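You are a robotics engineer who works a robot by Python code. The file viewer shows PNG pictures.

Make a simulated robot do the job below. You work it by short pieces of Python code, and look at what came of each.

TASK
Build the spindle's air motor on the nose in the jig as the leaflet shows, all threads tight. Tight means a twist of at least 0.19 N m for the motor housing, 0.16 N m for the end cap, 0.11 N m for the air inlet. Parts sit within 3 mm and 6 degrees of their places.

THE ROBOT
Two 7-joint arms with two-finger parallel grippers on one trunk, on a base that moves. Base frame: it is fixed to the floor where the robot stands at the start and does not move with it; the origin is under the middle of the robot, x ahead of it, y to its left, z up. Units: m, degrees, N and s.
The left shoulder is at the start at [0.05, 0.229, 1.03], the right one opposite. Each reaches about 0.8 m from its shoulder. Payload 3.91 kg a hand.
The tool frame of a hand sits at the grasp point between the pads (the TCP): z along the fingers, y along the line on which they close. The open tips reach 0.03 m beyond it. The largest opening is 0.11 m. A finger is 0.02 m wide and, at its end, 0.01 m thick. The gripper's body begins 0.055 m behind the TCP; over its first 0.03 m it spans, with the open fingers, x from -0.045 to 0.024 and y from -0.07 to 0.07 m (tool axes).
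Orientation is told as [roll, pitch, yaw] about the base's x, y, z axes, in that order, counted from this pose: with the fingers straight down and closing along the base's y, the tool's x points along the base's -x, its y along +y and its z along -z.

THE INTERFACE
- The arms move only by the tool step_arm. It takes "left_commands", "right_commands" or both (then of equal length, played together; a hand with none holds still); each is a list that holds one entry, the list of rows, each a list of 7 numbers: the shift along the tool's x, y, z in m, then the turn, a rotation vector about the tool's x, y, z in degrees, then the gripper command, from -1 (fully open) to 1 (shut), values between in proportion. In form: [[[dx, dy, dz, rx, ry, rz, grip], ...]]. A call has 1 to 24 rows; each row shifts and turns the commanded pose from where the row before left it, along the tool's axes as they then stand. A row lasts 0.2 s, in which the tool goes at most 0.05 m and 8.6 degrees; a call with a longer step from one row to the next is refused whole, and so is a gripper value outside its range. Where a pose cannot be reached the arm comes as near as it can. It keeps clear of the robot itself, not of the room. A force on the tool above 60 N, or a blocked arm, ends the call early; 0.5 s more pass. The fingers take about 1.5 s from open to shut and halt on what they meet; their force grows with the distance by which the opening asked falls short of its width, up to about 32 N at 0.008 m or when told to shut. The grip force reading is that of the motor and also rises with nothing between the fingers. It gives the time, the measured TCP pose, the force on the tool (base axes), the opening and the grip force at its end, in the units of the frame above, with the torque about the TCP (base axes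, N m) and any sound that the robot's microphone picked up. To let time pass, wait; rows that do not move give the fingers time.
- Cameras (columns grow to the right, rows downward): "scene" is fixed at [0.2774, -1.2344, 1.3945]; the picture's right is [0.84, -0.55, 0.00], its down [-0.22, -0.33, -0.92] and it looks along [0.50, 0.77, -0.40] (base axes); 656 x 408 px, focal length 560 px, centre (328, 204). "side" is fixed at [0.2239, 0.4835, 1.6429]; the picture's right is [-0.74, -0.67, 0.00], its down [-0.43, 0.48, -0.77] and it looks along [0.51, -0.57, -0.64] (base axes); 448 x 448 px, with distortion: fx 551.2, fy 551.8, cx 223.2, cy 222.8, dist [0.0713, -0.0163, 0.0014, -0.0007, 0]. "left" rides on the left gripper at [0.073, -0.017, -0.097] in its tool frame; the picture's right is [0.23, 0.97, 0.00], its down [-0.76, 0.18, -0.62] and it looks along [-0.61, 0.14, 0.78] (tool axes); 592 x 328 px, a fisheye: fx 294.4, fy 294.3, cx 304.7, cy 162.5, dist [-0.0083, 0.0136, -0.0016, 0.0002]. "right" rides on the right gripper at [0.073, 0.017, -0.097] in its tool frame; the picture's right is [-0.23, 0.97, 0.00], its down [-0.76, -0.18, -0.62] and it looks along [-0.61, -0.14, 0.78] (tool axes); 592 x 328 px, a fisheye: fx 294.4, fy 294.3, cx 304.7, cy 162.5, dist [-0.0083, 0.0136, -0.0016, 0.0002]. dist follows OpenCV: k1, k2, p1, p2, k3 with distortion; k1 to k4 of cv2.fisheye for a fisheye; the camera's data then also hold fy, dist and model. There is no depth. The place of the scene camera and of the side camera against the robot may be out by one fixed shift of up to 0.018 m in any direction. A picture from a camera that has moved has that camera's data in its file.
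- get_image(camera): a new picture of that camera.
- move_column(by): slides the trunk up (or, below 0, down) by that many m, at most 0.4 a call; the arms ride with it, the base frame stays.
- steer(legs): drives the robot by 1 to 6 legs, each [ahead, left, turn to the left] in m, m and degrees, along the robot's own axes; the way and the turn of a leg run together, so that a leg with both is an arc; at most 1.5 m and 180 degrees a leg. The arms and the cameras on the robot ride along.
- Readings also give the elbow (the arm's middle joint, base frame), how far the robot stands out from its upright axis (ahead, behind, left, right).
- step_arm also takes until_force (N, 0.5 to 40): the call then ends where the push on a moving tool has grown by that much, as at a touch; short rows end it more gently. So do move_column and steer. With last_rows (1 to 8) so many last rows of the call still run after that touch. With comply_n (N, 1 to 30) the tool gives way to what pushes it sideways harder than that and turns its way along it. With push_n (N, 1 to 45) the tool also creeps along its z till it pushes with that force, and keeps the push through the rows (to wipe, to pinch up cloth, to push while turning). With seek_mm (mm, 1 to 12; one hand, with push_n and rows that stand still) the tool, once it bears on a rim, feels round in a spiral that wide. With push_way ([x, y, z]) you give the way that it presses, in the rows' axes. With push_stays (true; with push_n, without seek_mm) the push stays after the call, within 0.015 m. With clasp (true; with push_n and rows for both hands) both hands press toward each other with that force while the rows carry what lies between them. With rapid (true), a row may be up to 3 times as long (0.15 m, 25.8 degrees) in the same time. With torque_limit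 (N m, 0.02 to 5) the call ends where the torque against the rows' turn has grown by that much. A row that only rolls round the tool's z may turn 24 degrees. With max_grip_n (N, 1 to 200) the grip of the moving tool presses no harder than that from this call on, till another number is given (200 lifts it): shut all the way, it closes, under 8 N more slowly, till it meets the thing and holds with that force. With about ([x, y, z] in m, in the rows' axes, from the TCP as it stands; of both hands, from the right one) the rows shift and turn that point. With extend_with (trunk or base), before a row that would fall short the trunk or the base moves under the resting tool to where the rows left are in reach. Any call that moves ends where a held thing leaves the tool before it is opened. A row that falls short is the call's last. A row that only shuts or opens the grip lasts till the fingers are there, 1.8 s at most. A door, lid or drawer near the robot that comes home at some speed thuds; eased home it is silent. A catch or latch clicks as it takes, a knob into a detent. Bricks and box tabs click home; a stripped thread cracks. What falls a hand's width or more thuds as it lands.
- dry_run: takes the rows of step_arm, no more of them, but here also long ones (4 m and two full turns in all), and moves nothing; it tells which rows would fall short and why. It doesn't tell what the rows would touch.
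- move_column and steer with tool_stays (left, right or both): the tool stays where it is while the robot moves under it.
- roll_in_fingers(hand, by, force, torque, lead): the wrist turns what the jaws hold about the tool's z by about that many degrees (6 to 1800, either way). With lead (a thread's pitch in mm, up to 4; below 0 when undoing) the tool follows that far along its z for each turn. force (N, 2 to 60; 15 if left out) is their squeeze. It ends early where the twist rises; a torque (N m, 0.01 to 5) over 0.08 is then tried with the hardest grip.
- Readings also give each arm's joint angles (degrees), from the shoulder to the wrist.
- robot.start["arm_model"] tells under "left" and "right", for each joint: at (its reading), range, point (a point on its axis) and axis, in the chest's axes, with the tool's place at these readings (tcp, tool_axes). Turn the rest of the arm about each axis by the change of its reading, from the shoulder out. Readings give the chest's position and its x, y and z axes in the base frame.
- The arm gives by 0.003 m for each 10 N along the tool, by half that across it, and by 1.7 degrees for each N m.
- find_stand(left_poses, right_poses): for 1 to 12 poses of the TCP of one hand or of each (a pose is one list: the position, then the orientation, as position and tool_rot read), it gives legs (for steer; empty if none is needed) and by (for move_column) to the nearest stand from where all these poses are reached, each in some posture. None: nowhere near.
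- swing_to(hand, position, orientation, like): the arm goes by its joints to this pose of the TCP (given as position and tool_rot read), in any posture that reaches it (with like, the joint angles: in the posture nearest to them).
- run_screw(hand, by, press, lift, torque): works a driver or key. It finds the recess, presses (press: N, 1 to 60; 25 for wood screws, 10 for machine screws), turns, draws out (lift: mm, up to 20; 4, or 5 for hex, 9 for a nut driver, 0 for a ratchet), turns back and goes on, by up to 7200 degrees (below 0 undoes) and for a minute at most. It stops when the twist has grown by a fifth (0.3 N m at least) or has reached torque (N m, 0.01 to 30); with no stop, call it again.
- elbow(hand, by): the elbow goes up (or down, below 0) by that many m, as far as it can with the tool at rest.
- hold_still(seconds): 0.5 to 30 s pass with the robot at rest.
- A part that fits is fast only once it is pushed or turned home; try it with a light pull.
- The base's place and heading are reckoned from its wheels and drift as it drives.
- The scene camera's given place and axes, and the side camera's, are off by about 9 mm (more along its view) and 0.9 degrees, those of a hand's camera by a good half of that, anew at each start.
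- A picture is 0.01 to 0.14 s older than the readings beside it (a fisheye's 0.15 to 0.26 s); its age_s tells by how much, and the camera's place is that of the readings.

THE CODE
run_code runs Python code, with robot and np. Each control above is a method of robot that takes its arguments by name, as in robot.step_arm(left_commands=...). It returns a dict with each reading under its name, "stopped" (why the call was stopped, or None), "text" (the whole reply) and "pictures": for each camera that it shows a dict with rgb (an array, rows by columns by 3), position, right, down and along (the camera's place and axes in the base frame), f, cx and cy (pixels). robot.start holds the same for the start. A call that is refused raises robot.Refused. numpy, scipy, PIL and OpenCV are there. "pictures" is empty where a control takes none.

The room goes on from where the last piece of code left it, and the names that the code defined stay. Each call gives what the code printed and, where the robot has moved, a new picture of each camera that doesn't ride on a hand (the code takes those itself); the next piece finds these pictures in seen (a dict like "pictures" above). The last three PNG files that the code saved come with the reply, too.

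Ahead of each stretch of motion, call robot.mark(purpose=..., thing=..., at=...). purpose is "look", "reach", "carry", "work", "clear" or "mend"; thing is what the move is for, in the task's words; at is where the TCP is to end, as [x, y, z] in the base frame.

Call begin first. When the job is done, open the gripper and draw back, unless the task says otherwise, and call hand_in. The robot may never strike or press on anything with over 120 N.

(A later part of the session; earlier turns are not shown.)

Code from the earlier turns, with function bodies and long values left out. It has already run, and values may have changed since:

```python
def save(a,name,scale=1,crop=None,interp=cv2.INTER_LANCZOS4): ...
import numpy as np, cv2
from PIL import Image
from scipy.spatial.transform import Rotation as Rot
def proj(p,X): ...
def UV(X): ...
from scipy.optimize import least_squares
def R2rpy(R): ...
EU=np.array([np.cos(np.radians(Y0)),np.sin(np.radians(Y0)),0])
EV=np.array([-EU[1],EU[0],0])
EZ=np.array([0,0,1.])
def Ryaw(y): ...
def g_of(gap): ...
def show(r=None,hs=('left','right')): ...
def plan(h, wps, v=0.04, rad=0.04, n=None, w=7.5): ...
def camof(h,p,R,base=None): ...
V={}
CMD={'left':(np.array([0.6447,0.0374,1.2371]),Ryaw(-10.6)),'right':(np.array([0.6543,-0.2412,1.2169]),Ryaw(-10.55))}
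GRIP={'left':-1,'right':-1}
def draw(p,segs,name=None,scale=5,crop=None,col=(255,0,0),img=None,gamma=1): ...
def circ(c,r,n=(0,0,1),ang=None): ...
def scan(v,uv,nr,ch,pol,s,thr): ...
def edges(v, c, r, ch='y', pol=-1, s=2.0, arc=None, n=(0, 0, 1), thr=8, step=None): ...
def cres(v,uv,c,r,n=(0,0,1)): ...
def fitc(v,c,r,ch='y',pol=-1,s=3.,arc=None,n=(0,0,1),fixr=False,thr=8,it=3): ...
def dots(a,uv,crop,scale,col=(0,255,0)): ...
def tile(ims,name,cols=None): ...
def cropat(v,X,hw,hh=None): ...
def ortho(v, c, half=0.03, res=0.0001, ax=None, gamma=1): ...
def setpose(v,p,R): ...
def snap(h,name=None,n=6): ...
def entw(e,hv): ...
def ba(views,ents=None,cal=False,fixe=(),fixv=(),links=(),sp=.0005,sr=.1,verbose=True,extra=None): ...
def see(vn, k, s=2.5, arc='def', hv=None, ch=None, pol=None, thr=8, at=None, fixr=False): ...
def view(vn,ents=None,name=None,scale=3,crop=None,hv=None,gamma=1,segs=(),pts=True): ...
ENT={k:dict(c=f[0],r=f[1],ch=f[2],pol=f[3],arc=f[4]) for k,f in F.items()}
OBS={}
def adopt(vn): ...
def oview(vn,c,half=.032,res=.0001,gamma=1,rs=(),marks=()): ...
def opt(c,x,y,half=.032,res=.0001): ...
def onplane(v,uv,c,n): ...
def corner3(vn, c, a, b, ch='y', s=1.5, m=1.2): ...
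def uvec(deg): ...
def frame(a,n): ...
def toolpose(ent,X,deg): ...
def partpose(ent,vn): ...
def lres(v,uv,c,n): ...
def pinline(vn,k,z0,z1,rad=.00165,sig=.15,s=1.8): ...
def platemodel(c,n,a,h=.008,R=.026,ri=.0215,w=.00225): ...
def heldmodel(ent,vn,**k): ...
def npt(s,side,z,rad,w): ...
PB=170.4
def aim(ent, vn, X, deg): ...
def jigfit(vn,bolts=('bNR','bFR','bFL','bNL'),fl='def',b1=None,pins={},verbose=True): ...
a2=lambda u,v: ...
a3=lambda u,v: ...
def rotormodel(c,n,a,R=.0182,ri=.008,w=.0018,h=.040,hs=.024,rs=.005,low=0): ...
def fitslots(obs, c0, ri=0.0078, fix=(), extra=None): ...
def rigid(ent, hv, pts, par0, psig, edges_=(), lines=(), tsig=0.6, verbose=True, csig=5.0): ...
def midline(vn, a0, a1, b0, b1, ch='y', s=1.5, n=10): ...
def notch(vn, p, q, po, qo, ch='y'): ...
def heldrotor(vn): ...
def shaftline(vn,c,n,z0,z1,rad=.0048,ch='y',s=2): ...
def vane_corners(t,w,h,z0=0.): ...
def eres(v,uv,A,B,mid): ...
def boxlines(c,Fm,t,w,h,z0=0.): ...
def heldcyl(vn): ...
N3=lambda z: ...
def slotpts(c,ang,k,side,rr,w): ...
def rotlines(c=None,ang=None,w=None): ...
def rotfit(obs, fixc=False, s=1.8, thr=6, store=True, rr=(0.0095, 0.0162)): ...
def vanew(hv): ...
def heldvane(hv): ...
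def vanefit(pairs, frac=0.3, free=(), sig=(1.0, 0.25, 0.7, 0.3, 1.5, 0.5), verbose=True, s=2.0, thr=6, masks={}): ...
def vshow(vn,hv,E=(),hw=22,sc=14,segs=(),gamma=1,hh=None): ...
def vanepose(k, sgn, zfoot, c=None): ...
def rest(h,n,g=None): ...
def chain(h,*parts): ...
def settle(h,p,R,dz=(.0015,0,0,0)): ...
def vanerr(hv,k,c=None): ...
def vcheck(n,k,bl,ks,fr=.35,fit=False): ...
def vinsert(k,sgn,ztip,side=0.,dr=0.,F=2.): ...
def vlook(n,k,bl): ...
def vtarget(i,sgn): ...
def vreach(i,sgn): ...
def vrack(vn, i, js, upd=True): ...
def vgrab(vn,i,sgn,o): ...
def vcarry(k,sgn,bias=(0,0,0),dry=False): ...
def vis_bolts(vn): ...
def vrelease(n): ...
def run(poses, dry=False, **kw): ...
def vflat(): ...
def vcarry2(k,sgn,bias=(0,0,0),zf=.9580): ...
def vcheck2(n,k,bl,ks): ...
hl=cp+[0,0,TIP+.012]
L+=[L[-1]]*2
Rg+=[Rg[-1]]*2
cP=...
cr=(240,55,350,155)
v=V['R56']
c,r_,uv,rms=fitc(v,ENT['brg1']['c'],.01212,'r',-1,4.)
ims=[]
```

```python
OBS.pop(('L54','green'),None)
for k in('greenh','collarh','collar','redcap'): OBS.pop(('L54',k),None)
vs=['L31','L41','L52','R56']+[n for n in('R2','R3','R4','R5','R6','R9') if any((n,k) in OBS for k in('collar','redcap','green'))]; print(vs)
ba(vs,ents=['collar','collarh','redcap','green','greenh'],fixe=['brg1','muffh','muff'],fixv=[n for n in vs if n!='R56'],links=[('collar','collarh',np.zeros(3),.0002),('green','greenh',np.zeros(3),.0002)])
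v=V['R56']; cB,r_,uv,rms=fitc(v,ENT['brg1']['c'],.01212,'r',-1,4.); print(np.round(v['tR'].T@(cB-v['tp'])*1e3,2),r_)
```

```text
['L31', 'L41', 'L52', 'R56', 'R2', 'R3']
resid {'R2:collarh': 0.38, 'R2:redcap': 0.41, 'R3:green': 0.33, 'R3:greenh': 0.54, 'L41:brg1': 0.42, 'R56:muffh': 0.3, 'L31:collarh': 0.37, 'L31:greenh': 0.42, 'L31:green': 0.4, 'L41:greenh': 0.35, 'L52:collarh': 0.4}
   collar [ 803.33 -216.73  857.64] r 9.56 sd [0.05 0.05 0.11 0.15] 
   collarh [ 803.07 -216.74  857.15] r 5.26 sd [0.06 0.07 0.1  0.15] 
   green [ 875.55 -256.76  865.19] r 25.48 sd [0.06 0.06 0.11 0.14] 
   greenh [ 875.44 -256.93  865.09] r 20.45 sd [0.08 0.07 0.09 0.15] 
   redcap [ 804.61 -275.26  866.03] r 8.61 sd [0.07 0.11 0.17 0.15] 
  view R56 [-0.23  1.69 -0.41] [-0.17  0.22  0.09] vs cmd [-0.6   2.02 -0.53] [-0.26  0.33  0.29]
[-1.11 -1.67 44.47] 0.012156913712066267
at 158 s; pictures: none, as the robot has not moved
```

```python
adopt('L56'); adopt('R56')
RL=Ryaw(-11.2); RR=Ryaw(-10.6)
tl=cP-RL@np.array([0,.00015,.0240]); tr=cB-RR@np.array([0,-.0003,.0282])
def down(h,t,R,g=None,fr=(.35,.75,.95,1,1)):
    p=CMD[h][0]; return [(np.r_[p[:2]+(t-p)[:2]*min(1,f*1.5),p[2]+(t-p)[2]*f],R,GRIP[h] if g is None else g) for f in fr]
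robot.mark(purpose='reach',thing='rear plate',at=[float(x) for x in tl])
r=run({'left':down('left',tl,RL,g_of(.062)),'right':down('right',tr,RR,g_of(.04))}); show()
snap('left','L57'); snap('right','R57')
def intool(vn,k,r=None,s=3.,arc=None,z=None):
    # the rim's centre in the tool, its distance taken from its known radius
    v=V[vn]; e=ENT[k]; c,r_,uv,rms=fitc(v,e['c'] if z is None else z,r or e['r'],e['ch'],e['pol'],s,arc)
    c2=v['position']+(c-v['position'])*(r or e['r'])/r_
    print(vn,k,'by reading',np.round(v['tR'].T@(c-v['tp'])*1e3,2),'by size',np.round(v['tR'].T@(c2-v['tp'])*1e3,2),len(uv),round(rms,2)); return c,c2
intool('L56','rplate',.02587); intool('R56','brg1',.01216); intool('L57','rplate',.02587); intool('R57','brg1',.01216)
save(view('L57',['rplate'],None,5,(180,40,420,200)),'t1.png',1); save(view('R57',['brg1'],None,5,(180,40,420,200)),'t2.png',1)
```

```text
t 159.6 stopped: None {"left joints allow a turn about the tool's z of": [210.0, -130.0], "right joints allow a turn about the tool's z of": [300.0, -40.0]}
  left [0.8597 0.0615 0.8868] [0.5, -0.2, -11.4] err mm [-0.3 -0.7  1.1] deg [ 0.45 -0.29 -0.2 ] F [-0.2, -0.2, 0.2] T [-0.02, -0.04, -0.01] gap 0.0622 0.1 q [ 100   31 -117   81  102  -71   44] {}
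  right [ 0.8367 -0.0902  0.8852] [0.1, -0.5, -10.3] err mm [ 0.5 -1.7 -0.6] deg [ 0.01 -0.51  0.3 ] F [0.2, 0.5, -0.1] T [0.02, 0.03, -0.04] gap 0.0404 0.1 q [  91   -2 -104   56  -81   78 -124] {}
L56 rplate by reading [ 0.14 -0.26 44.08] by size [ 0.15 -0.26 44.06] 107 0.27
R56 brg1 by reading [-1.1  -1.67 44.47] by size [-1.13 -1.67 44.52] 117 0.14
L57 rplate by reading [-0.11  0.87 24.88] by size [-0.1   0.87 24.86] 94 0.27
R57 brg1 by reading [ 0.58 -0.26 28.59] by size [ 0.51 -0.27 28.71] 120 0.11
at 160 s; pictures: scene, side, t1.png, t2.png
```

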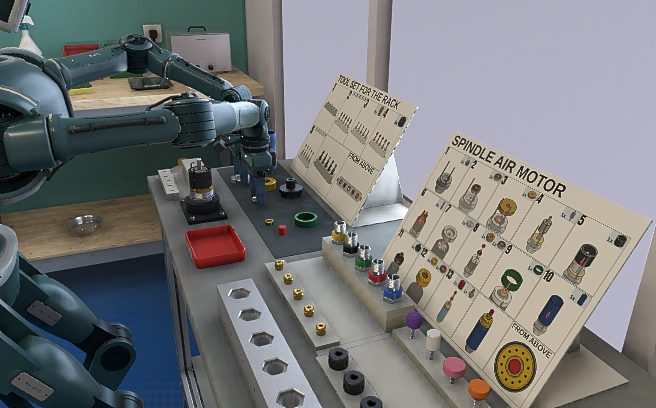

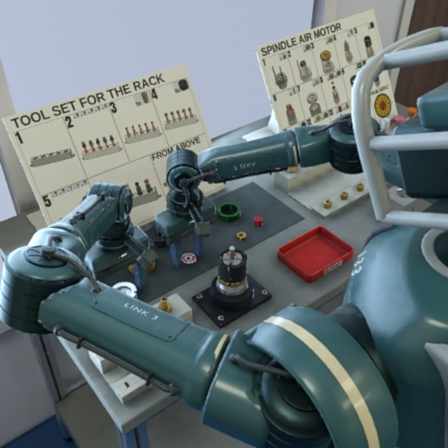

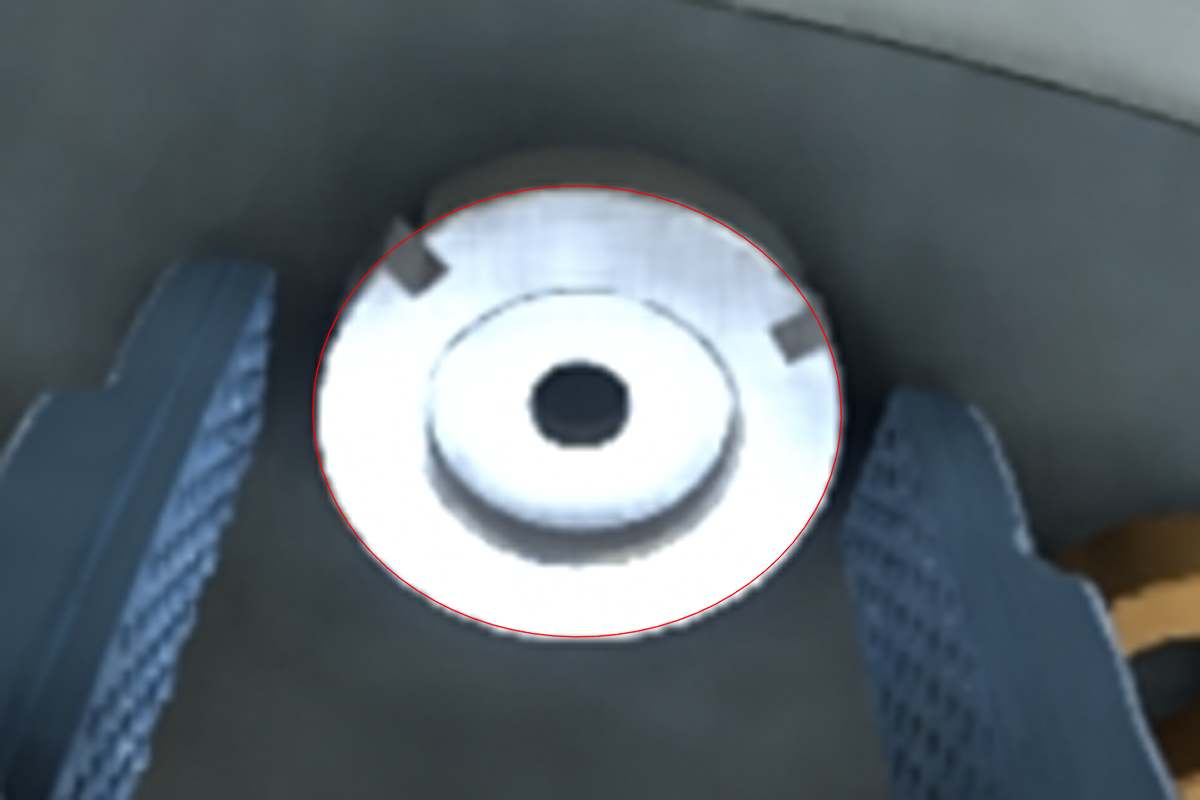

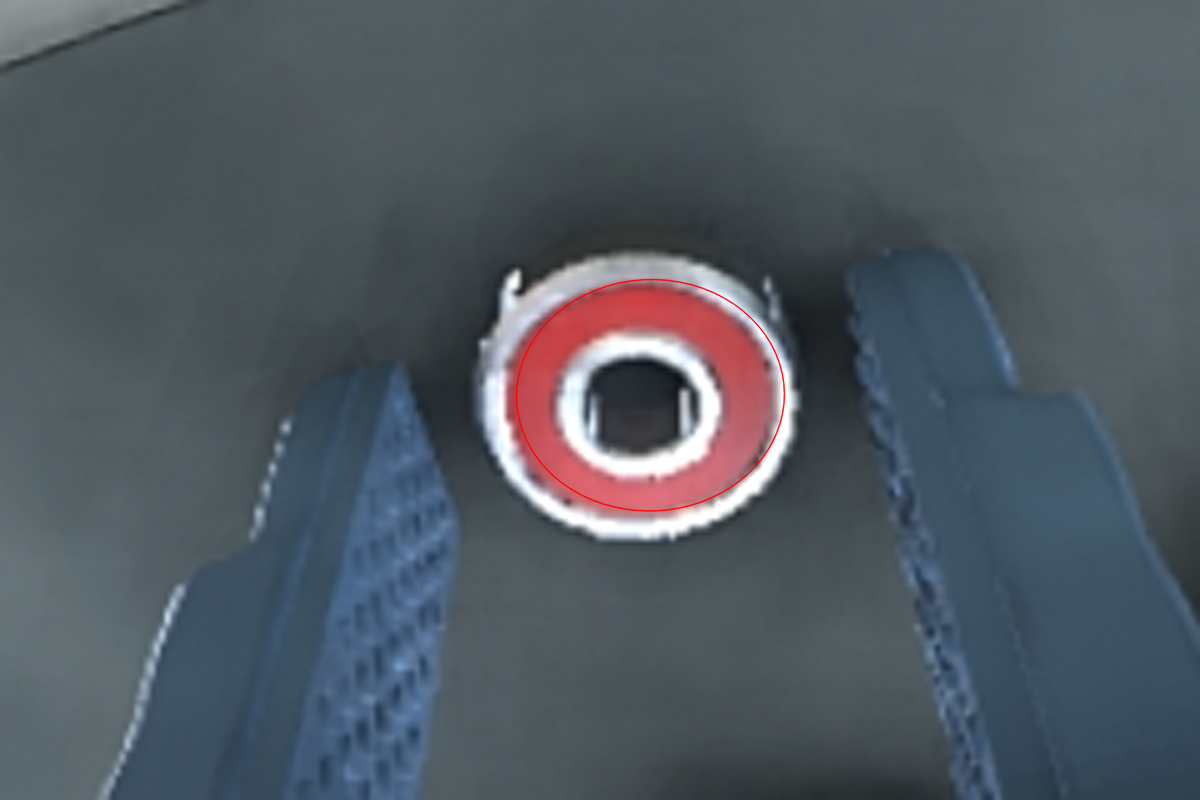

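```python
r=run({'left':rest('left',2,1.),'right':rest('right',2,1.)},max_grip_n=15); show()
snap('left','L58'); snap('right','R58')
intool('L58','rplate',.02587); intool('R58','brg1',.01216)
save(view('L58',[],None,6,(200,50,400,190)),'t1.png',1); save(view('R58',[],None,6,(200,50,400,190)),'t2.png',1)
```

```text
t 161.0 stopped: None {"left joints allow a turn about the tool's z of": [210.0, -130.0], "right joints allow a turn about the tool's z of": [300.0, -40.0]}
  left [0.8596 0.0615 0.8866] [0.5, -0.3, -11.4] err mm [-0.4 -0.7  0.9] deg [ 0.43 -0.39 -0.2 ] F [0.2, 0.3, 0.3] T [-0.04, -0.02, -0.01] gap 0.0511 12.1 q [ 100   31 -117   81  102  -71   44] {'left_mean force': [-0.06, 0.35, -0.2]}
  right [ 0.8367 -0.0902  0.8852] [0.1, -0.5, -10.3] err mm [ 0.5 -1.7 -0.6] deg [ 0.01 -0.51  0.3 ] F [0.3, -0.6, -0.5] T [-0.03, -0.02, 0.01] gap 0.0289 15.4 q [  91   -2 -104   56  -81   78 -124] {'right_mean force': [-0.1, -0.15, 0.08]}
L58 rplate by reading [-0.14  0.13 24.72] by size [-0.18  0.13 24.79] 86 0.28
R58 brg1 by reading [ 0.33 -0.24 28.59] by size [ 0.57 -0.18 28.15] 120 0.17
at 161 s; pictures: scene, side, t1.png, t2.png
```

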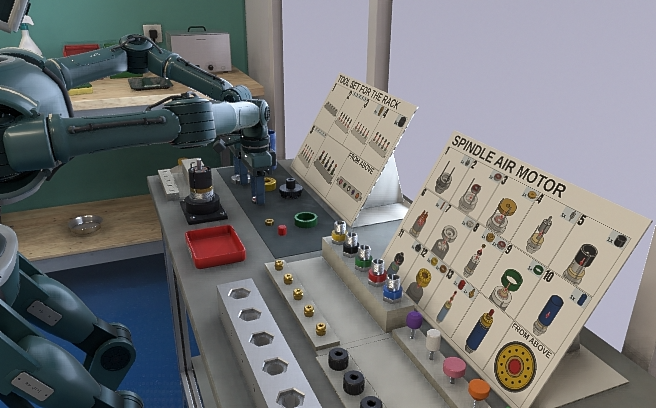

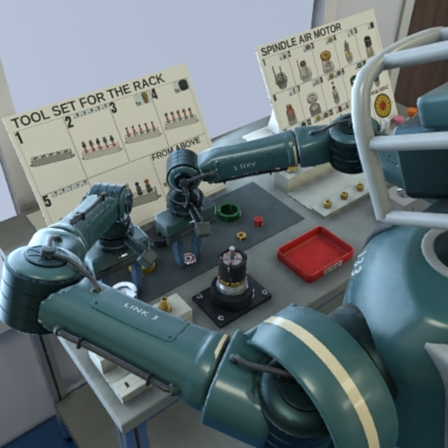

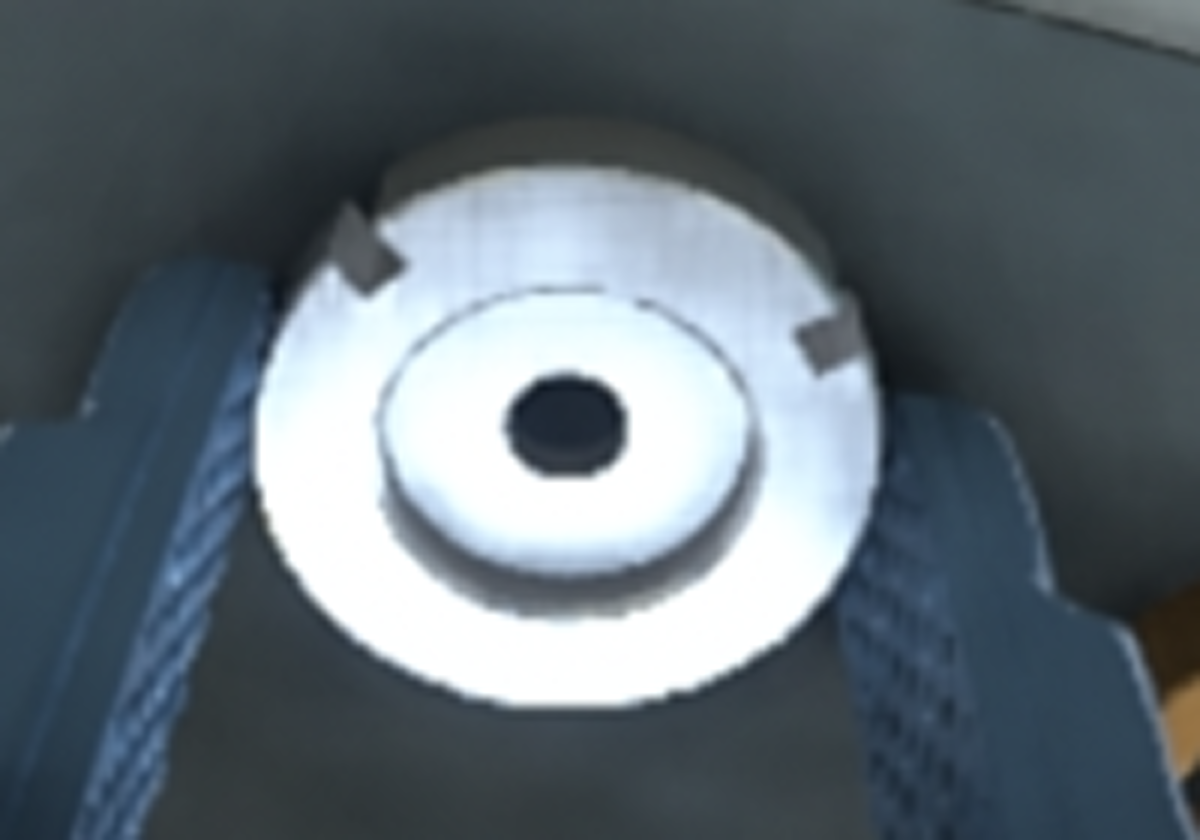

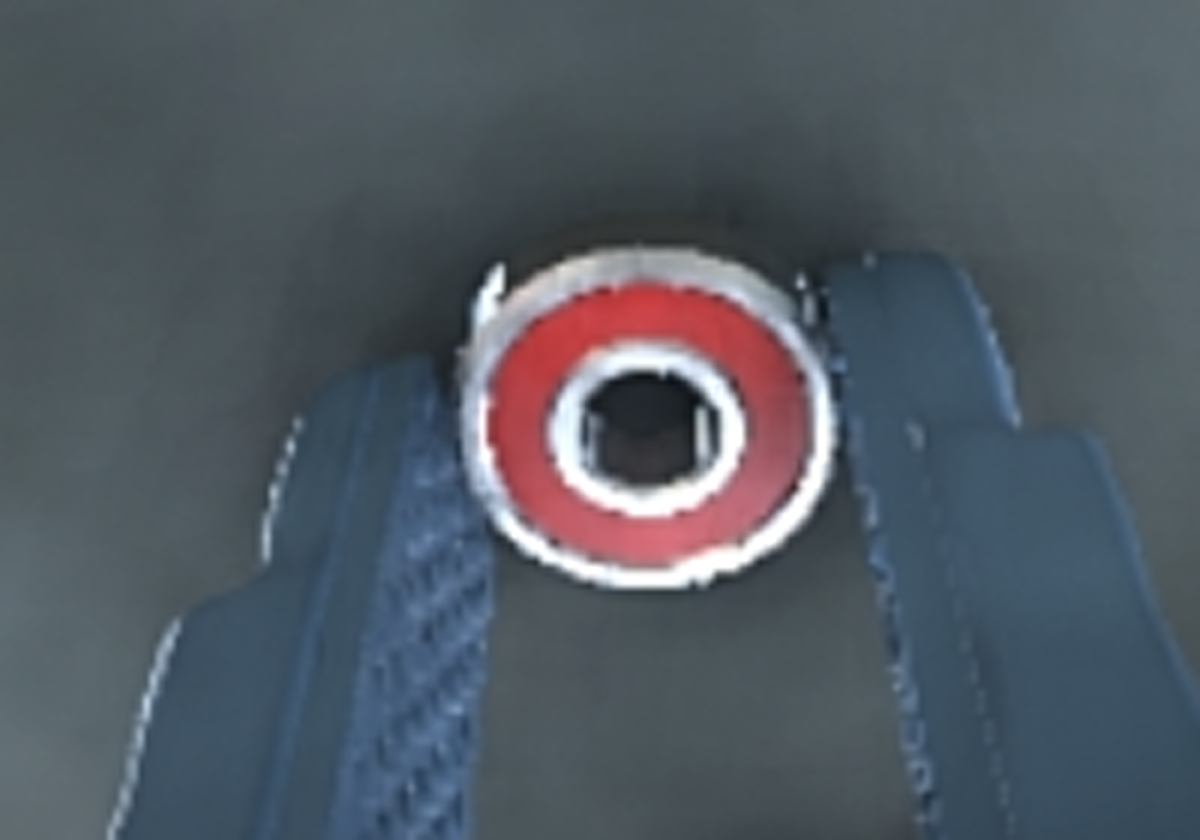

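```python
src='''
def modelfit(ent,hv,feats,sig=(1,1,.3,.3,.3,3),s=2.,thr=6,verbose=True):
    # feats: (view, 'seg', A, B, outward, channel, polarity) or (view, 'rim', centre, radius, arc, channel, polarity), in the part's own frame
    e=ENT[ent]; c0=e['c'].copy(); F0=frame(e['a'],e['n']); x=np.zeros(6)
    hold=lambda vn:V[vn] if (V[vn]['hand']==e.get('hand')) else (V[hv] if hv else None)
    def W(x,vn):
        c,Fm=c0+x[:3]*1e-3,F0@Rot.from_rotvec(x[3:6],degrees=True).as_matrix()
        if not e.get('hand'): return c,Fm
        H=hold(vn); return H['tp']+H['tR']@c,H['tR']@Fm
    for it in range(3):
        E=[]
        for f in feats:
            v=V[f[0]]; c,Fm=W(x,f[0]); ss=s if it==0 else 1.2
            if f[1]=='seg':
                X=np.linspace(f[2],f[3],7)[1:-1]@Fm.T+c; uv=proj(v,X); t=uv[-1]-uv[0]; t/=np.linalg.norm(t); nr=np.array([t[1],-t[0]]); nr*=np.sign(nr@(proj(v,X[2]+1e-4*Fm@f[4])-uv[2]))
                q,ok=scan(v,uv,np.tile(nr,(5,1)),f[5],f[6],ss,thr); q=q[ok]
            else: q=edges(v,c+Fm@np.array(f[2],float),f[3],f[5],f[6],ss,f[4],Fm[:,2],thr)
            if len(q)>1: E.append((f,q))
        def fn(x,split=False):
            r=[]
            for f,q in E:
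                c,Fm=W(x,f[0])
                r.append(lres(V[f[0]],q,c+Fm@f[2],Fm@(f[3]-f[2])) if f[1]=='seg' else cres(V[f[0]],q,c+Fm@np.array(f[2],float),f[3],Fm[:,2]))
            if split: return r
            return np.concatenate([np.sign(a)*np.sqrt(np.log1p((a/.4)**2))*.4/.15/np.sqrt(max(1,len(a)/(1.5 if f[1]=='seg' else 8))) for a,(f,q) in zip(r,E)]+[x/np.array(sig)])
        so=least_squares(fn,x); x=so.x
    Fm=F0@Rot.from_rotvec(x[3:6],degrees=True).as_matrix(); e['c'],e['a'],e['n']=c0+x[:3]*1e-3,Fm[:,0],Fm[:,2]
    if verbose: print(ent,'c',np.round(e['c']*1e3,2),'dx',np.round(x,2),'sd',np.round(np.sqrt(np.diag(np.linalg.inv(so.jac.T@so.jac))),2),'res',[(f[0][0],round(float(np.median(a)),2),round(float(np.std(a)),2)) for a,(f,q) in zip(fn(x,True),E)])
    return E
def notchfeats(vn,ss=(1,-1),ri=.0215,w=.00222,R=.0258,z=0.,ch='y',pol=1):
    out=[]
    for s_ in ss:
        u,t=uvec(50*s_),uvec(50*s_+90); Z=np.array([0,0,z])
        out+=[(vn,'seg',u*ri-t*w+Z,u*ri+t*w+Z,-u,ch,pol)]+[(vn,'seg',u*ri+k*t*w+Z,u*R+k*t*w+Z,k*t,ch,pol) for k in(1,-1)]
    return out
def showfit(vn,segs,E,X,hw,sc,hh=None,gamma=1):
    cr=cropat(V[vn],X,hw,hh); a=draw(V[vn],segs,None,sc,cr,gamma=gamma)
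    for f,q in E:
        if f[0]==vn: dots(a,q,cr,sc)
    return a
def ring(ent,hv,rs):
    e=ENT[ent]; c,n=entw(e,V[hv]); return [circ(c+n*z,r,n) for z,r in rs]
'''
open('lib11.py','w').write(src); exec(src)
v=V['L58']; ENT['hq']=dict(hand='left',c=np.array([-.00015,.00013,.02475]),n=v['tR'].T@EZ,a=v['tR'].T@uvec(169.),r=None)
E=modelfit('hq','L58',notchfeats('L58')+[('L58','rim',(0,0,0),.02587,[(-40,40),(62,298)],'y',-1)],sig=(1,1,.3,.1,.1,3))
print(partpose('hq','L58'),ENT['hq'])
c,n=entw(ENT['hq'],v)
save(showfit('L58',heldmodel('hq','L58',h=.0125)+ring('hq','L58',[(0,.0155),(-.008,.0155),(-.008,.0056),(-.0125,.0056)]),E,c,64,9,56),'t1.png',1)
v=V['R58']; ENT['hb2']=dict(hand='right',c=np.array([.0004,-.00022,.0285]),n=v['tR'].T@EZ,a=v['tR'].T@uvec(169.),r=None)
E=modelfit('hb2','R58',[('R58','rim',(0,0,0),.01216,None,'r',-1)],sig=(1,1,.3,.5,.5,.01))
save(showfit('R58',ring('hb2','R58',[(0,.01216),(0,.015),(-.008,.015),(0,.0054),(-.008,.0054)]),E,entw(ENT['hb2'],v)[0],40,12),'t2.png',1)
```

```text
hq c [-0.69  0.08 25.2 ] dx [-0.54 -0.05  0.45 -0.01 -0.03  0.94] sd [0.09 0.05 0.15 0.09 0.09 0.12] res [('L', -0.07, 0.08), ('L', -0.28, 0.1), ('L', 0.02, 0.1), ('L', -0.1, 0.06), ('L', -0.2, 0.25), ('L', 0.4, 0.12), ('L', -0.09, 0.55)]
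(array([0.8608, 0.0618, 0.8612]), np.float64(169.94250206960467), array([ 0.0229, -0.0191])) {'hand': 'left', 'c': array([-0.0007,  0.0001,  0.0252]), 'n': array([-0.0044,  0.0072, -1.    ]), 'a': array([ 0.9997, -0.0223, -0.0046]), 'r': None}
hb2 c [ 0.44 -0.21 28.39] dx [ 0.04  0.01 -0.11 -0.09  0.34  0.  ] sd [0.13 0.05 0.23 0.39 0.35 0.01] res [('R', -0.0, 0.15)]
at 161 s; pictures: t1.png, t2.png
```

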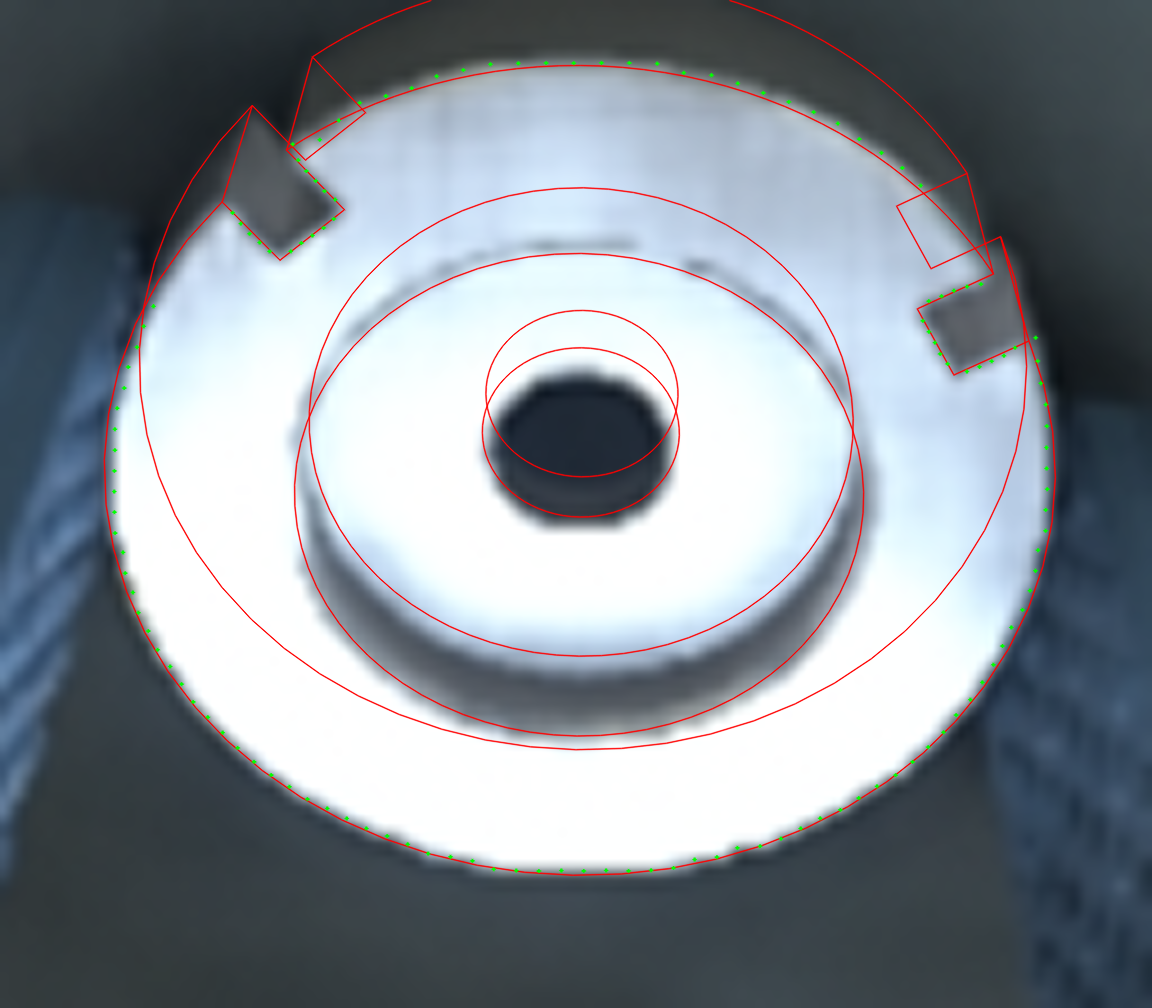

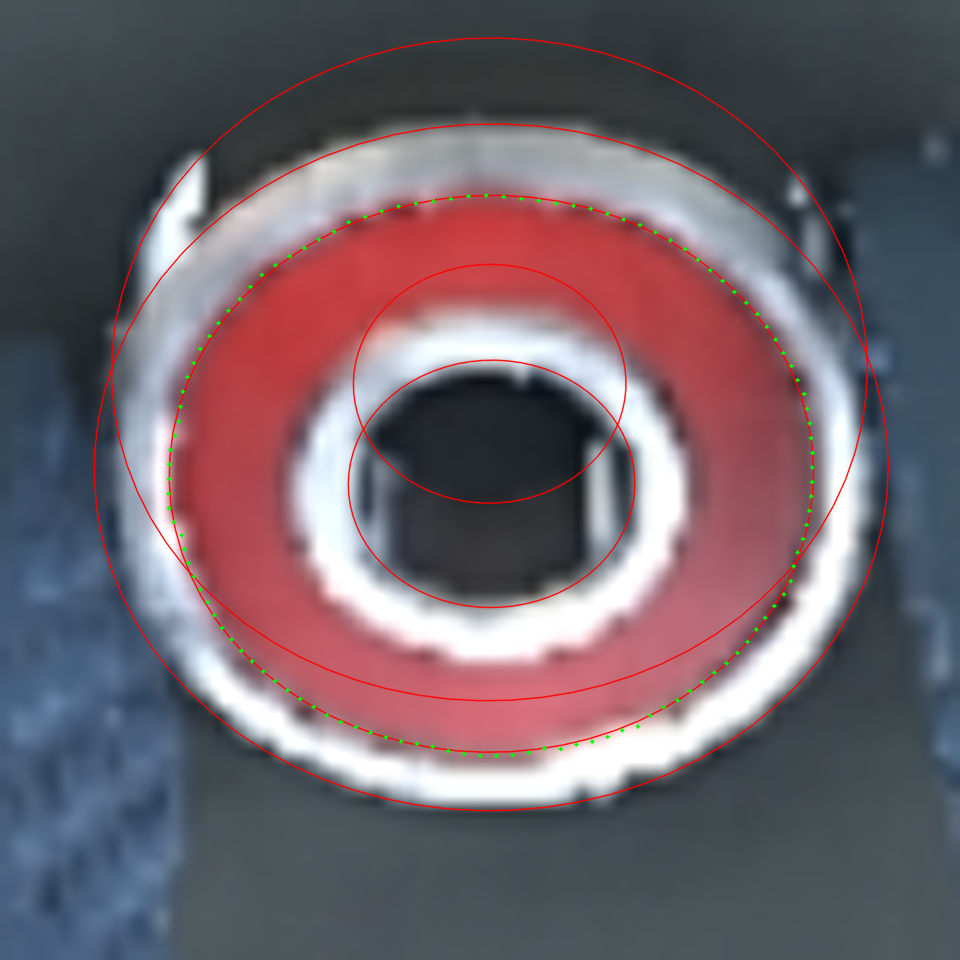

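```python
for du,z,yaw in[(-.010,1.02,5),(0.005,1.03,10),(0.015,1.03,15),(0.02,1.025,18)]:
    c=camof('right',N3(z)+du*EU-.175*EV,Ryaw(yaw),V['R30'])
    print((du,z,yaw),[tuple(np.round(proj(c,X)).astype(int).tolist()) for X in(N3(.955),N3(.98),N3(.995)+.026*EV,N3(.995)+.026*EU,ENT['bNR']['c'],ENT['bFR']['c'],ENT['bNL']['c'])])
OBSR=N3(1.03)+.015*EU-.175*EV; YR=15
adopt('L58'); v=V['R58']; setpose(v,v['tp']+(ENT['brg1']['c']-entw(ENT['hb2'],v)[0]),v['tR']); adopt('R58')
AX=np.array([0.7026,-0.0714]); A3=lambda z:np.r_[AX,z]
pl,Rl=toolpose('hq',A3(.979+.004+.0125),PB); print(pl,R2rpy(Rl))
p=CMD['left'][0].copy(); q=CMD['right'][0].copy()
L=chain('left',lambda:[(p+[0,0,z],CMD['left'][1],1.) for z in(.003,.011)],lambda:plan('left',[(p+[0,0,.05],None,None),(np.r_[(p*.42+pl*.58)[:2],1.035],Rl,None),(pl+[0,0,.008],None,None)],v=.028,rad=[.03,.05]))+settle('left',pl,Rl,(.003,0,0,0))
Rg=chain('right',lambda:[(q+[0,0,z],CMD['right'][1],1.) for z in(.003,.011)],lambda:plan('right',[(q+[0,0,.05]-.01*EV,None,None),(np.r_[(q*.5+OBSR*.5-.025*EV)[:2],1.0],2,None),(OBSR,YR,None)],v=.03,rad=[.03,.05],n=len(L)-7))
for i,a in enumerate(L):
    b=Rg[min(i,len(Rg)-1)]; print(round(np.linalg.norm((a[0]-b[0])[:2]),3),'L r %.3f bottom %.3f'%(np.linalg.norm(a[0][:2]-AX),a[0][2]-.0377),'R r %.3f z %.3f'%(np.linalg.norm(b[0][:2]-AX),b[0][2]))
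run({'left':list(L),'right':list(Rg)},dry=True)
```

```text
(-0.01, 1.02, 5) [(539, 126), (557, 145), (589, 159), (552, 187), (446, 35), (431, 102), (529, 54)]
(0.005, 1.03, 10) [(531, 119), (549, 137), (579, 154), (543, 178), (445, 29), (425, 93), (524, 56)]
(0.015, 1.03, 15) [(529, 125), (547, 143), (575, 162), (538, 183), (448, 31), (423, 93), (523, 65)]
(0.02, 1.025, 18) [(530, 133), (548, 152), (575, 172), (538, 192), (452, 34), (424, 96), (524, 73)]
[ 0.7018 -0.0715  1.0207] [  0.4128  -0.2549 -10.882 ]
0.152 L r 0.206 bottom 0.852 R r 0.135 z 0.889
0.152 L r 0.206 bottom 0.860 R r 0.135 z 0.897
0.156 L r 0.206 bottom 0.874 R r 0.135 z 0.912
0.163 L r 0.199 bottom 0.898 R r 0.131 z 0.936
0.171 L r 0.183 bottom 0.918 R r 0.123 z 0.952
0.177 L r 0.163 bottom 0.934 R r 0.119 z 0.965
0.183 L r 0.144 bottom 0.950 R r 0.119 z 0.977
0.189 L r 0.124 bottom 0.966 R r 0.124 z 0.990
0.193 L r 0.103 bottom 0.980 R r 0.132 z 1.001
0.195 L r 0.079 bottom 0.990 R r 0.143 z 1.011
0.195 L r 0.054 bottom 0.994 R r 0.157 z 1.020
0.19 L r 0.029 bottom 0.993 R r 0.169 z 1.027
0.183 L r 0.009 bottom 0.992 R r 0.176 z 1.030
0.176 L r 0.001 bottom 0.991 R r 0.176 z 1.030
0.176 L r 0.001 bottom 0.986 R r 0.176 z 1.030
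0.176 L r 0.001 bottom 0.983 R r 0.176 z 1.030
0.176 L r 0.001 bottom 0.983 R r 0.176 z 1.030
0.176 L r 0.001 bottom 0.983 R r 0.176 z 1.030
every row is in reach
at 161 s; pictures: scene, side
```

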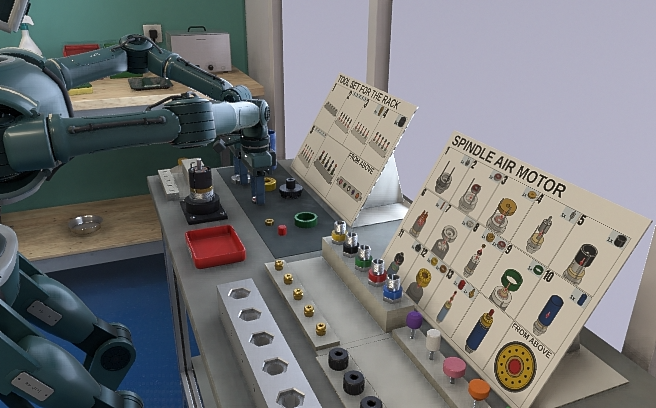

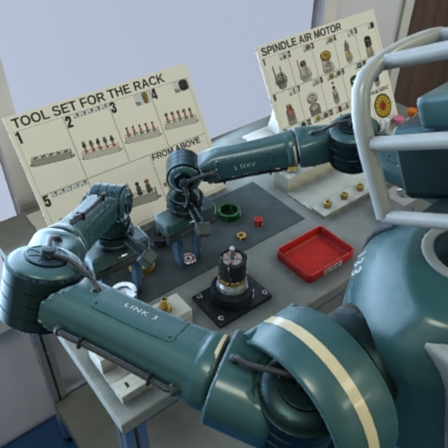

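```python
robot.mark(purpose='carry',thing='rear plate',at=[float(x) for x in pl])
r=run({'left':list(L),'right':list(Rg)}); show()
snap('left','L59'); snap('right','R59')
jigfit('R59',('bNR','bFR','bNL'),None,None,{})
save(draw(V['L59'],heldmodel('hq','L59',h=.0125)+[ENT[b]['c'] for b in('bNR','bFR','bFL','bNL')],None,2.5),'t1.png',1)
save(draw(V['R59'],heldmodel('hq','L59',h=.0125)+ring('hb2','R59',[(0,.01216),(0,.015)]),None,2.5),'t2.png',1)
```

```text
t 164.7 stopped: None {"left joints allow a turn about the tool's z of": [250.0, -130.0], "right joints allow a turn about the tool's z of": [330.0, -30.0]}
  left [ 0.7022 -0.0718  1.022 ] [0.1, -0.1, -10.8] err mm [ 0.4 -0.3  1.3] deg [-0.28  0.21  0.08] F [-0.3, 0.0, -0.8] T [0.02, -0.03, 0.02] gap 0.051 16.3 q [ 118   19 -107  102  114  -78   76] {'left_mean force': [0.1, -0.01, -0.6]}
  right [ 0.6847 -0.2459  1.0295] [0.1, 0.4, 14.6] err mm [-0.3  0.4 -0.5] deg [-0.01  0.41 -0.4 ] F [0.2, -0.1, -0.4] T [-0.01, 0.02, 0.0] gap 0.0289 15.8 q [ 109   40  -97  108  -74   91 -138] {'right_mean force': [0.1, 0.07, 0.09]}
resid {}
  view R59 [ 0.5  -0.36 -0.24] [-0.09 -0.06 -0.04] vs cmd [ 0.4  -0.54 -0.77] [ 0.02  0.37 -0.41]
at 165 s; pictures: scene, side, t1.png, t2.png
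```

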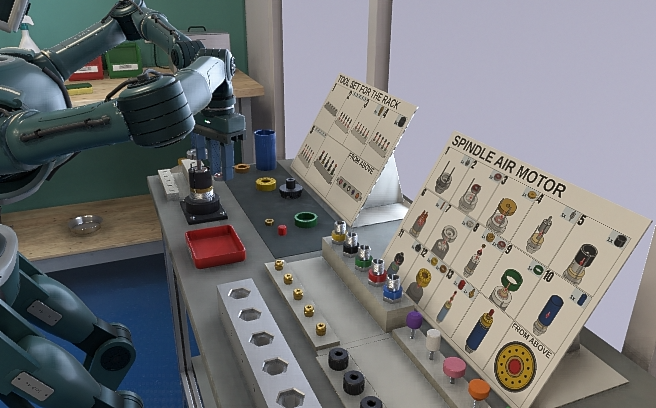

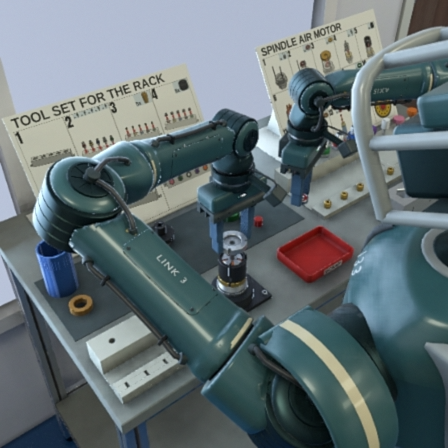

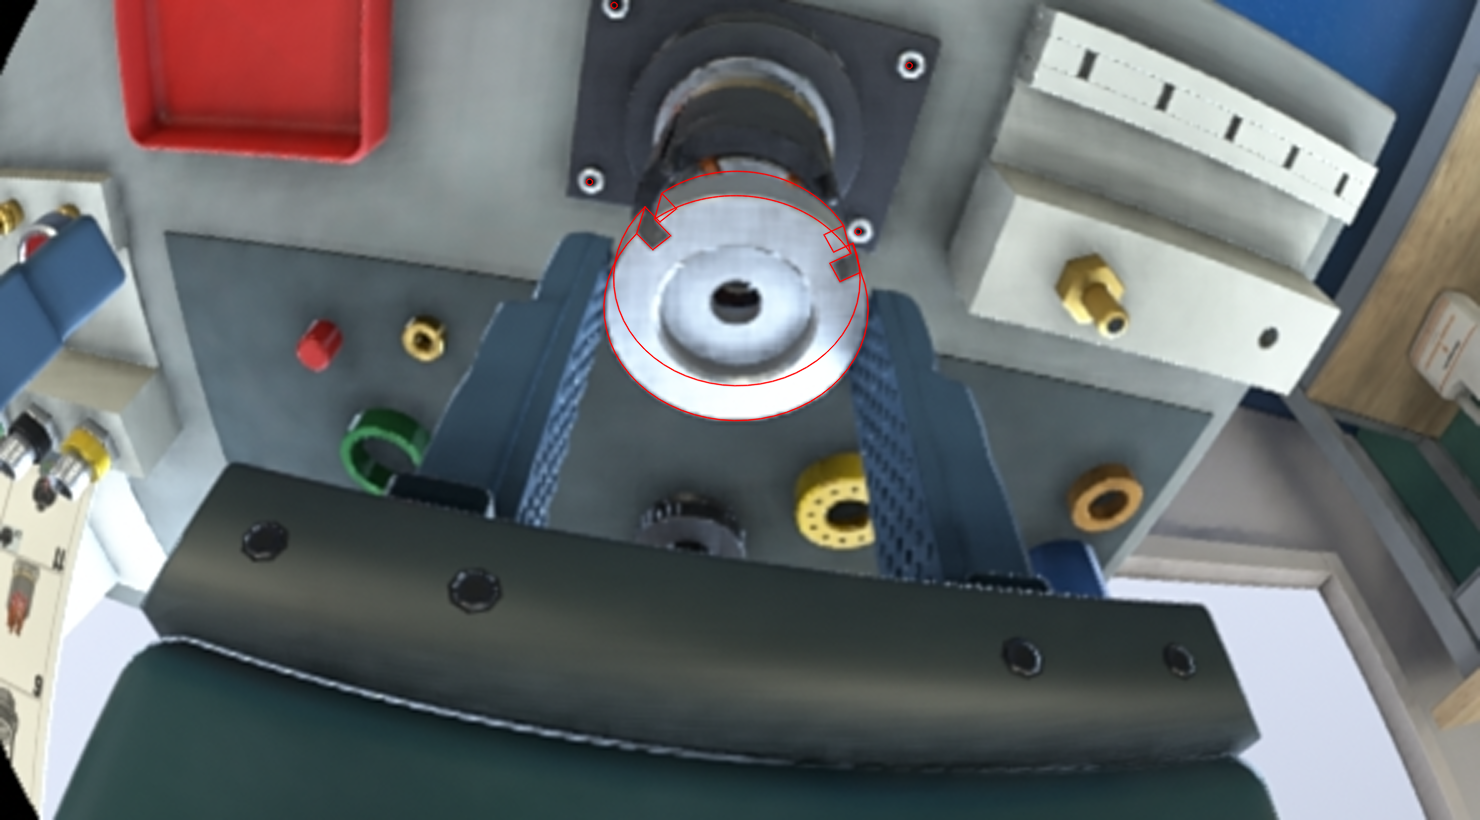

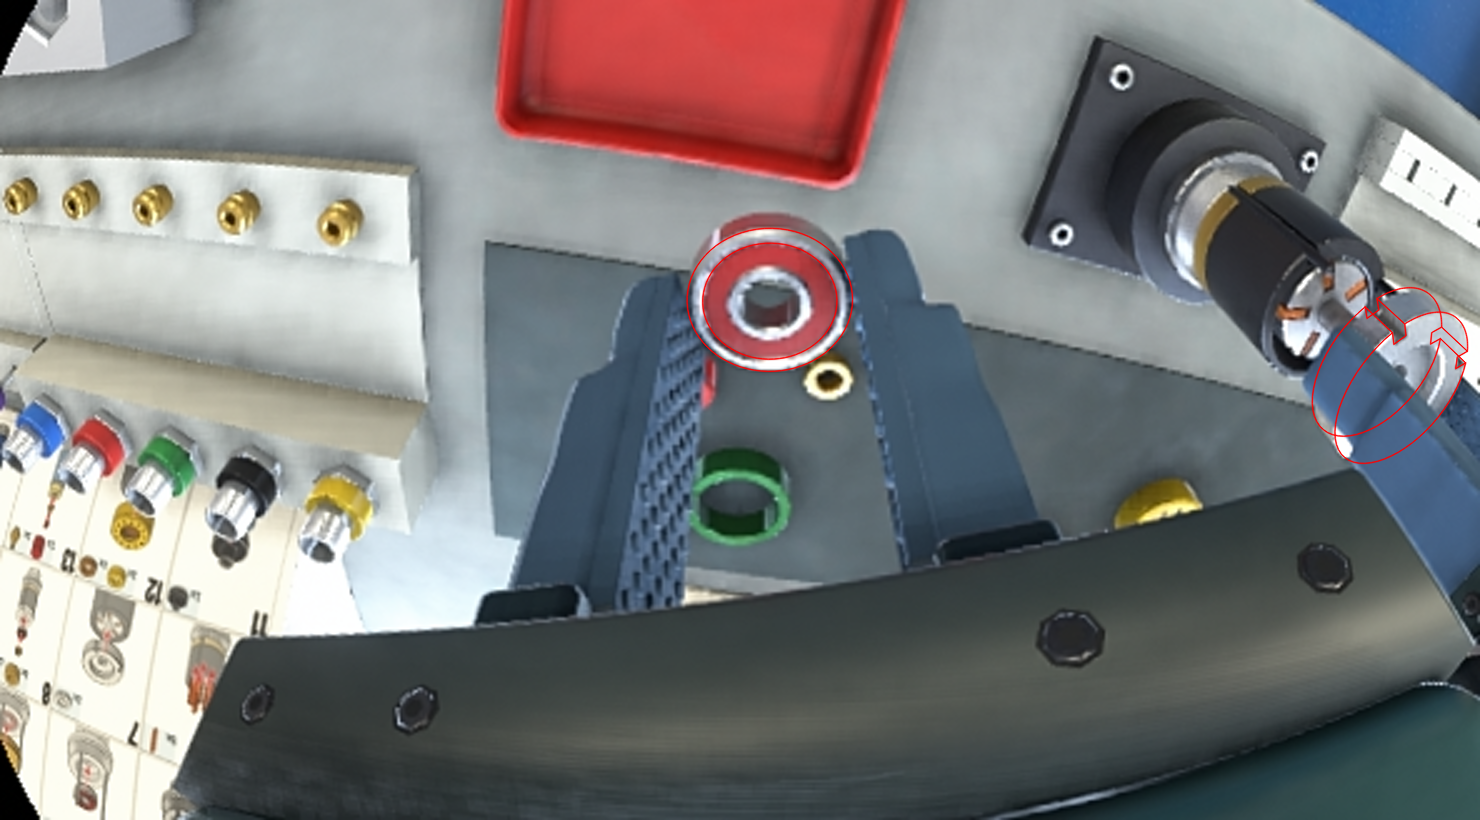

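```python
jigfit('L59',('bFR','bFL','bNL'),None,None,{})
sv=dict(ENT['hq'])
E=modelfit('hq','L59',notchfeats('L59')+[('L59','rim',(0,0,0),.0256,[(62,298)],'y',-1)]+notchfeats('R59',(1,)),sig=(.7,.4,.5,.3,1.5,1))
print(partpose('hq','L59'))
c,n=entw(ENT['hq'],V['L59'])
sg=heldmodel('hq','L59',h=.0125)+ring('hq','L59',[(0,.0155),(-.006,.0056),(-.0125,.0056)])+[circ(A3(.979),.0038),circ(A3(.978),.005),ENT['pAt']['c'],ENT['pBt']['c']]
save(showfit('L59',sg,E,c+[0,0,-.01],64,9,60),'t1.png',1); save(showfit('R59',sg,E,c+[0,0,-.01],46,12),'t2.png',1)
ims=[]
for vn in('L46','L47','L52','L53','L54','R50','R30','L49'):
    a=draw(V[vn],[circ(A3(.979),.0038),circ(A3(.978),.005),circ(A3(.9546),.005)],None,10,cropat(V[vn],A3(.972),20)); ims.append(a)
tile(ims,'t3.png',4); save(np.array(Image.open('t3.png')),'t3.png',1)
```

```text
resid {}
  view L59 [ 0.22 -0.48 -0.16] [-0.05 -0.03  0.01] vs cmd [ 0.53 -0.15  1.  ] [-0.38  0.2   0.08]
hq c [-0.36  0.1  24.52] dx [ 0.33  0.02 -0.69  0.2  -0.25 -0.01] sd [0.06 0.04 0.09 0.18 0.15 0.12] res [('L', -0.0, 0.12), ('L', -0.1, 0.07), ('L', 0.2, 0.11), ('L', -0.2, 0.11), ('L', -0.4, 0.12), ('L', 0.2, 0.13), ('L', -0.1, 0.3), ('R', -0.09, 0.09), ('R', 0.09, 0.19), ('R', 0.29, 0.2)]
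(array([ 0.7027, -0.0716,  0.9972]), np.float64(170.46812558512198), array([0.4813, 0.5364]))
at 165 s; pictures: t1.png, t2.png, t3.png
```

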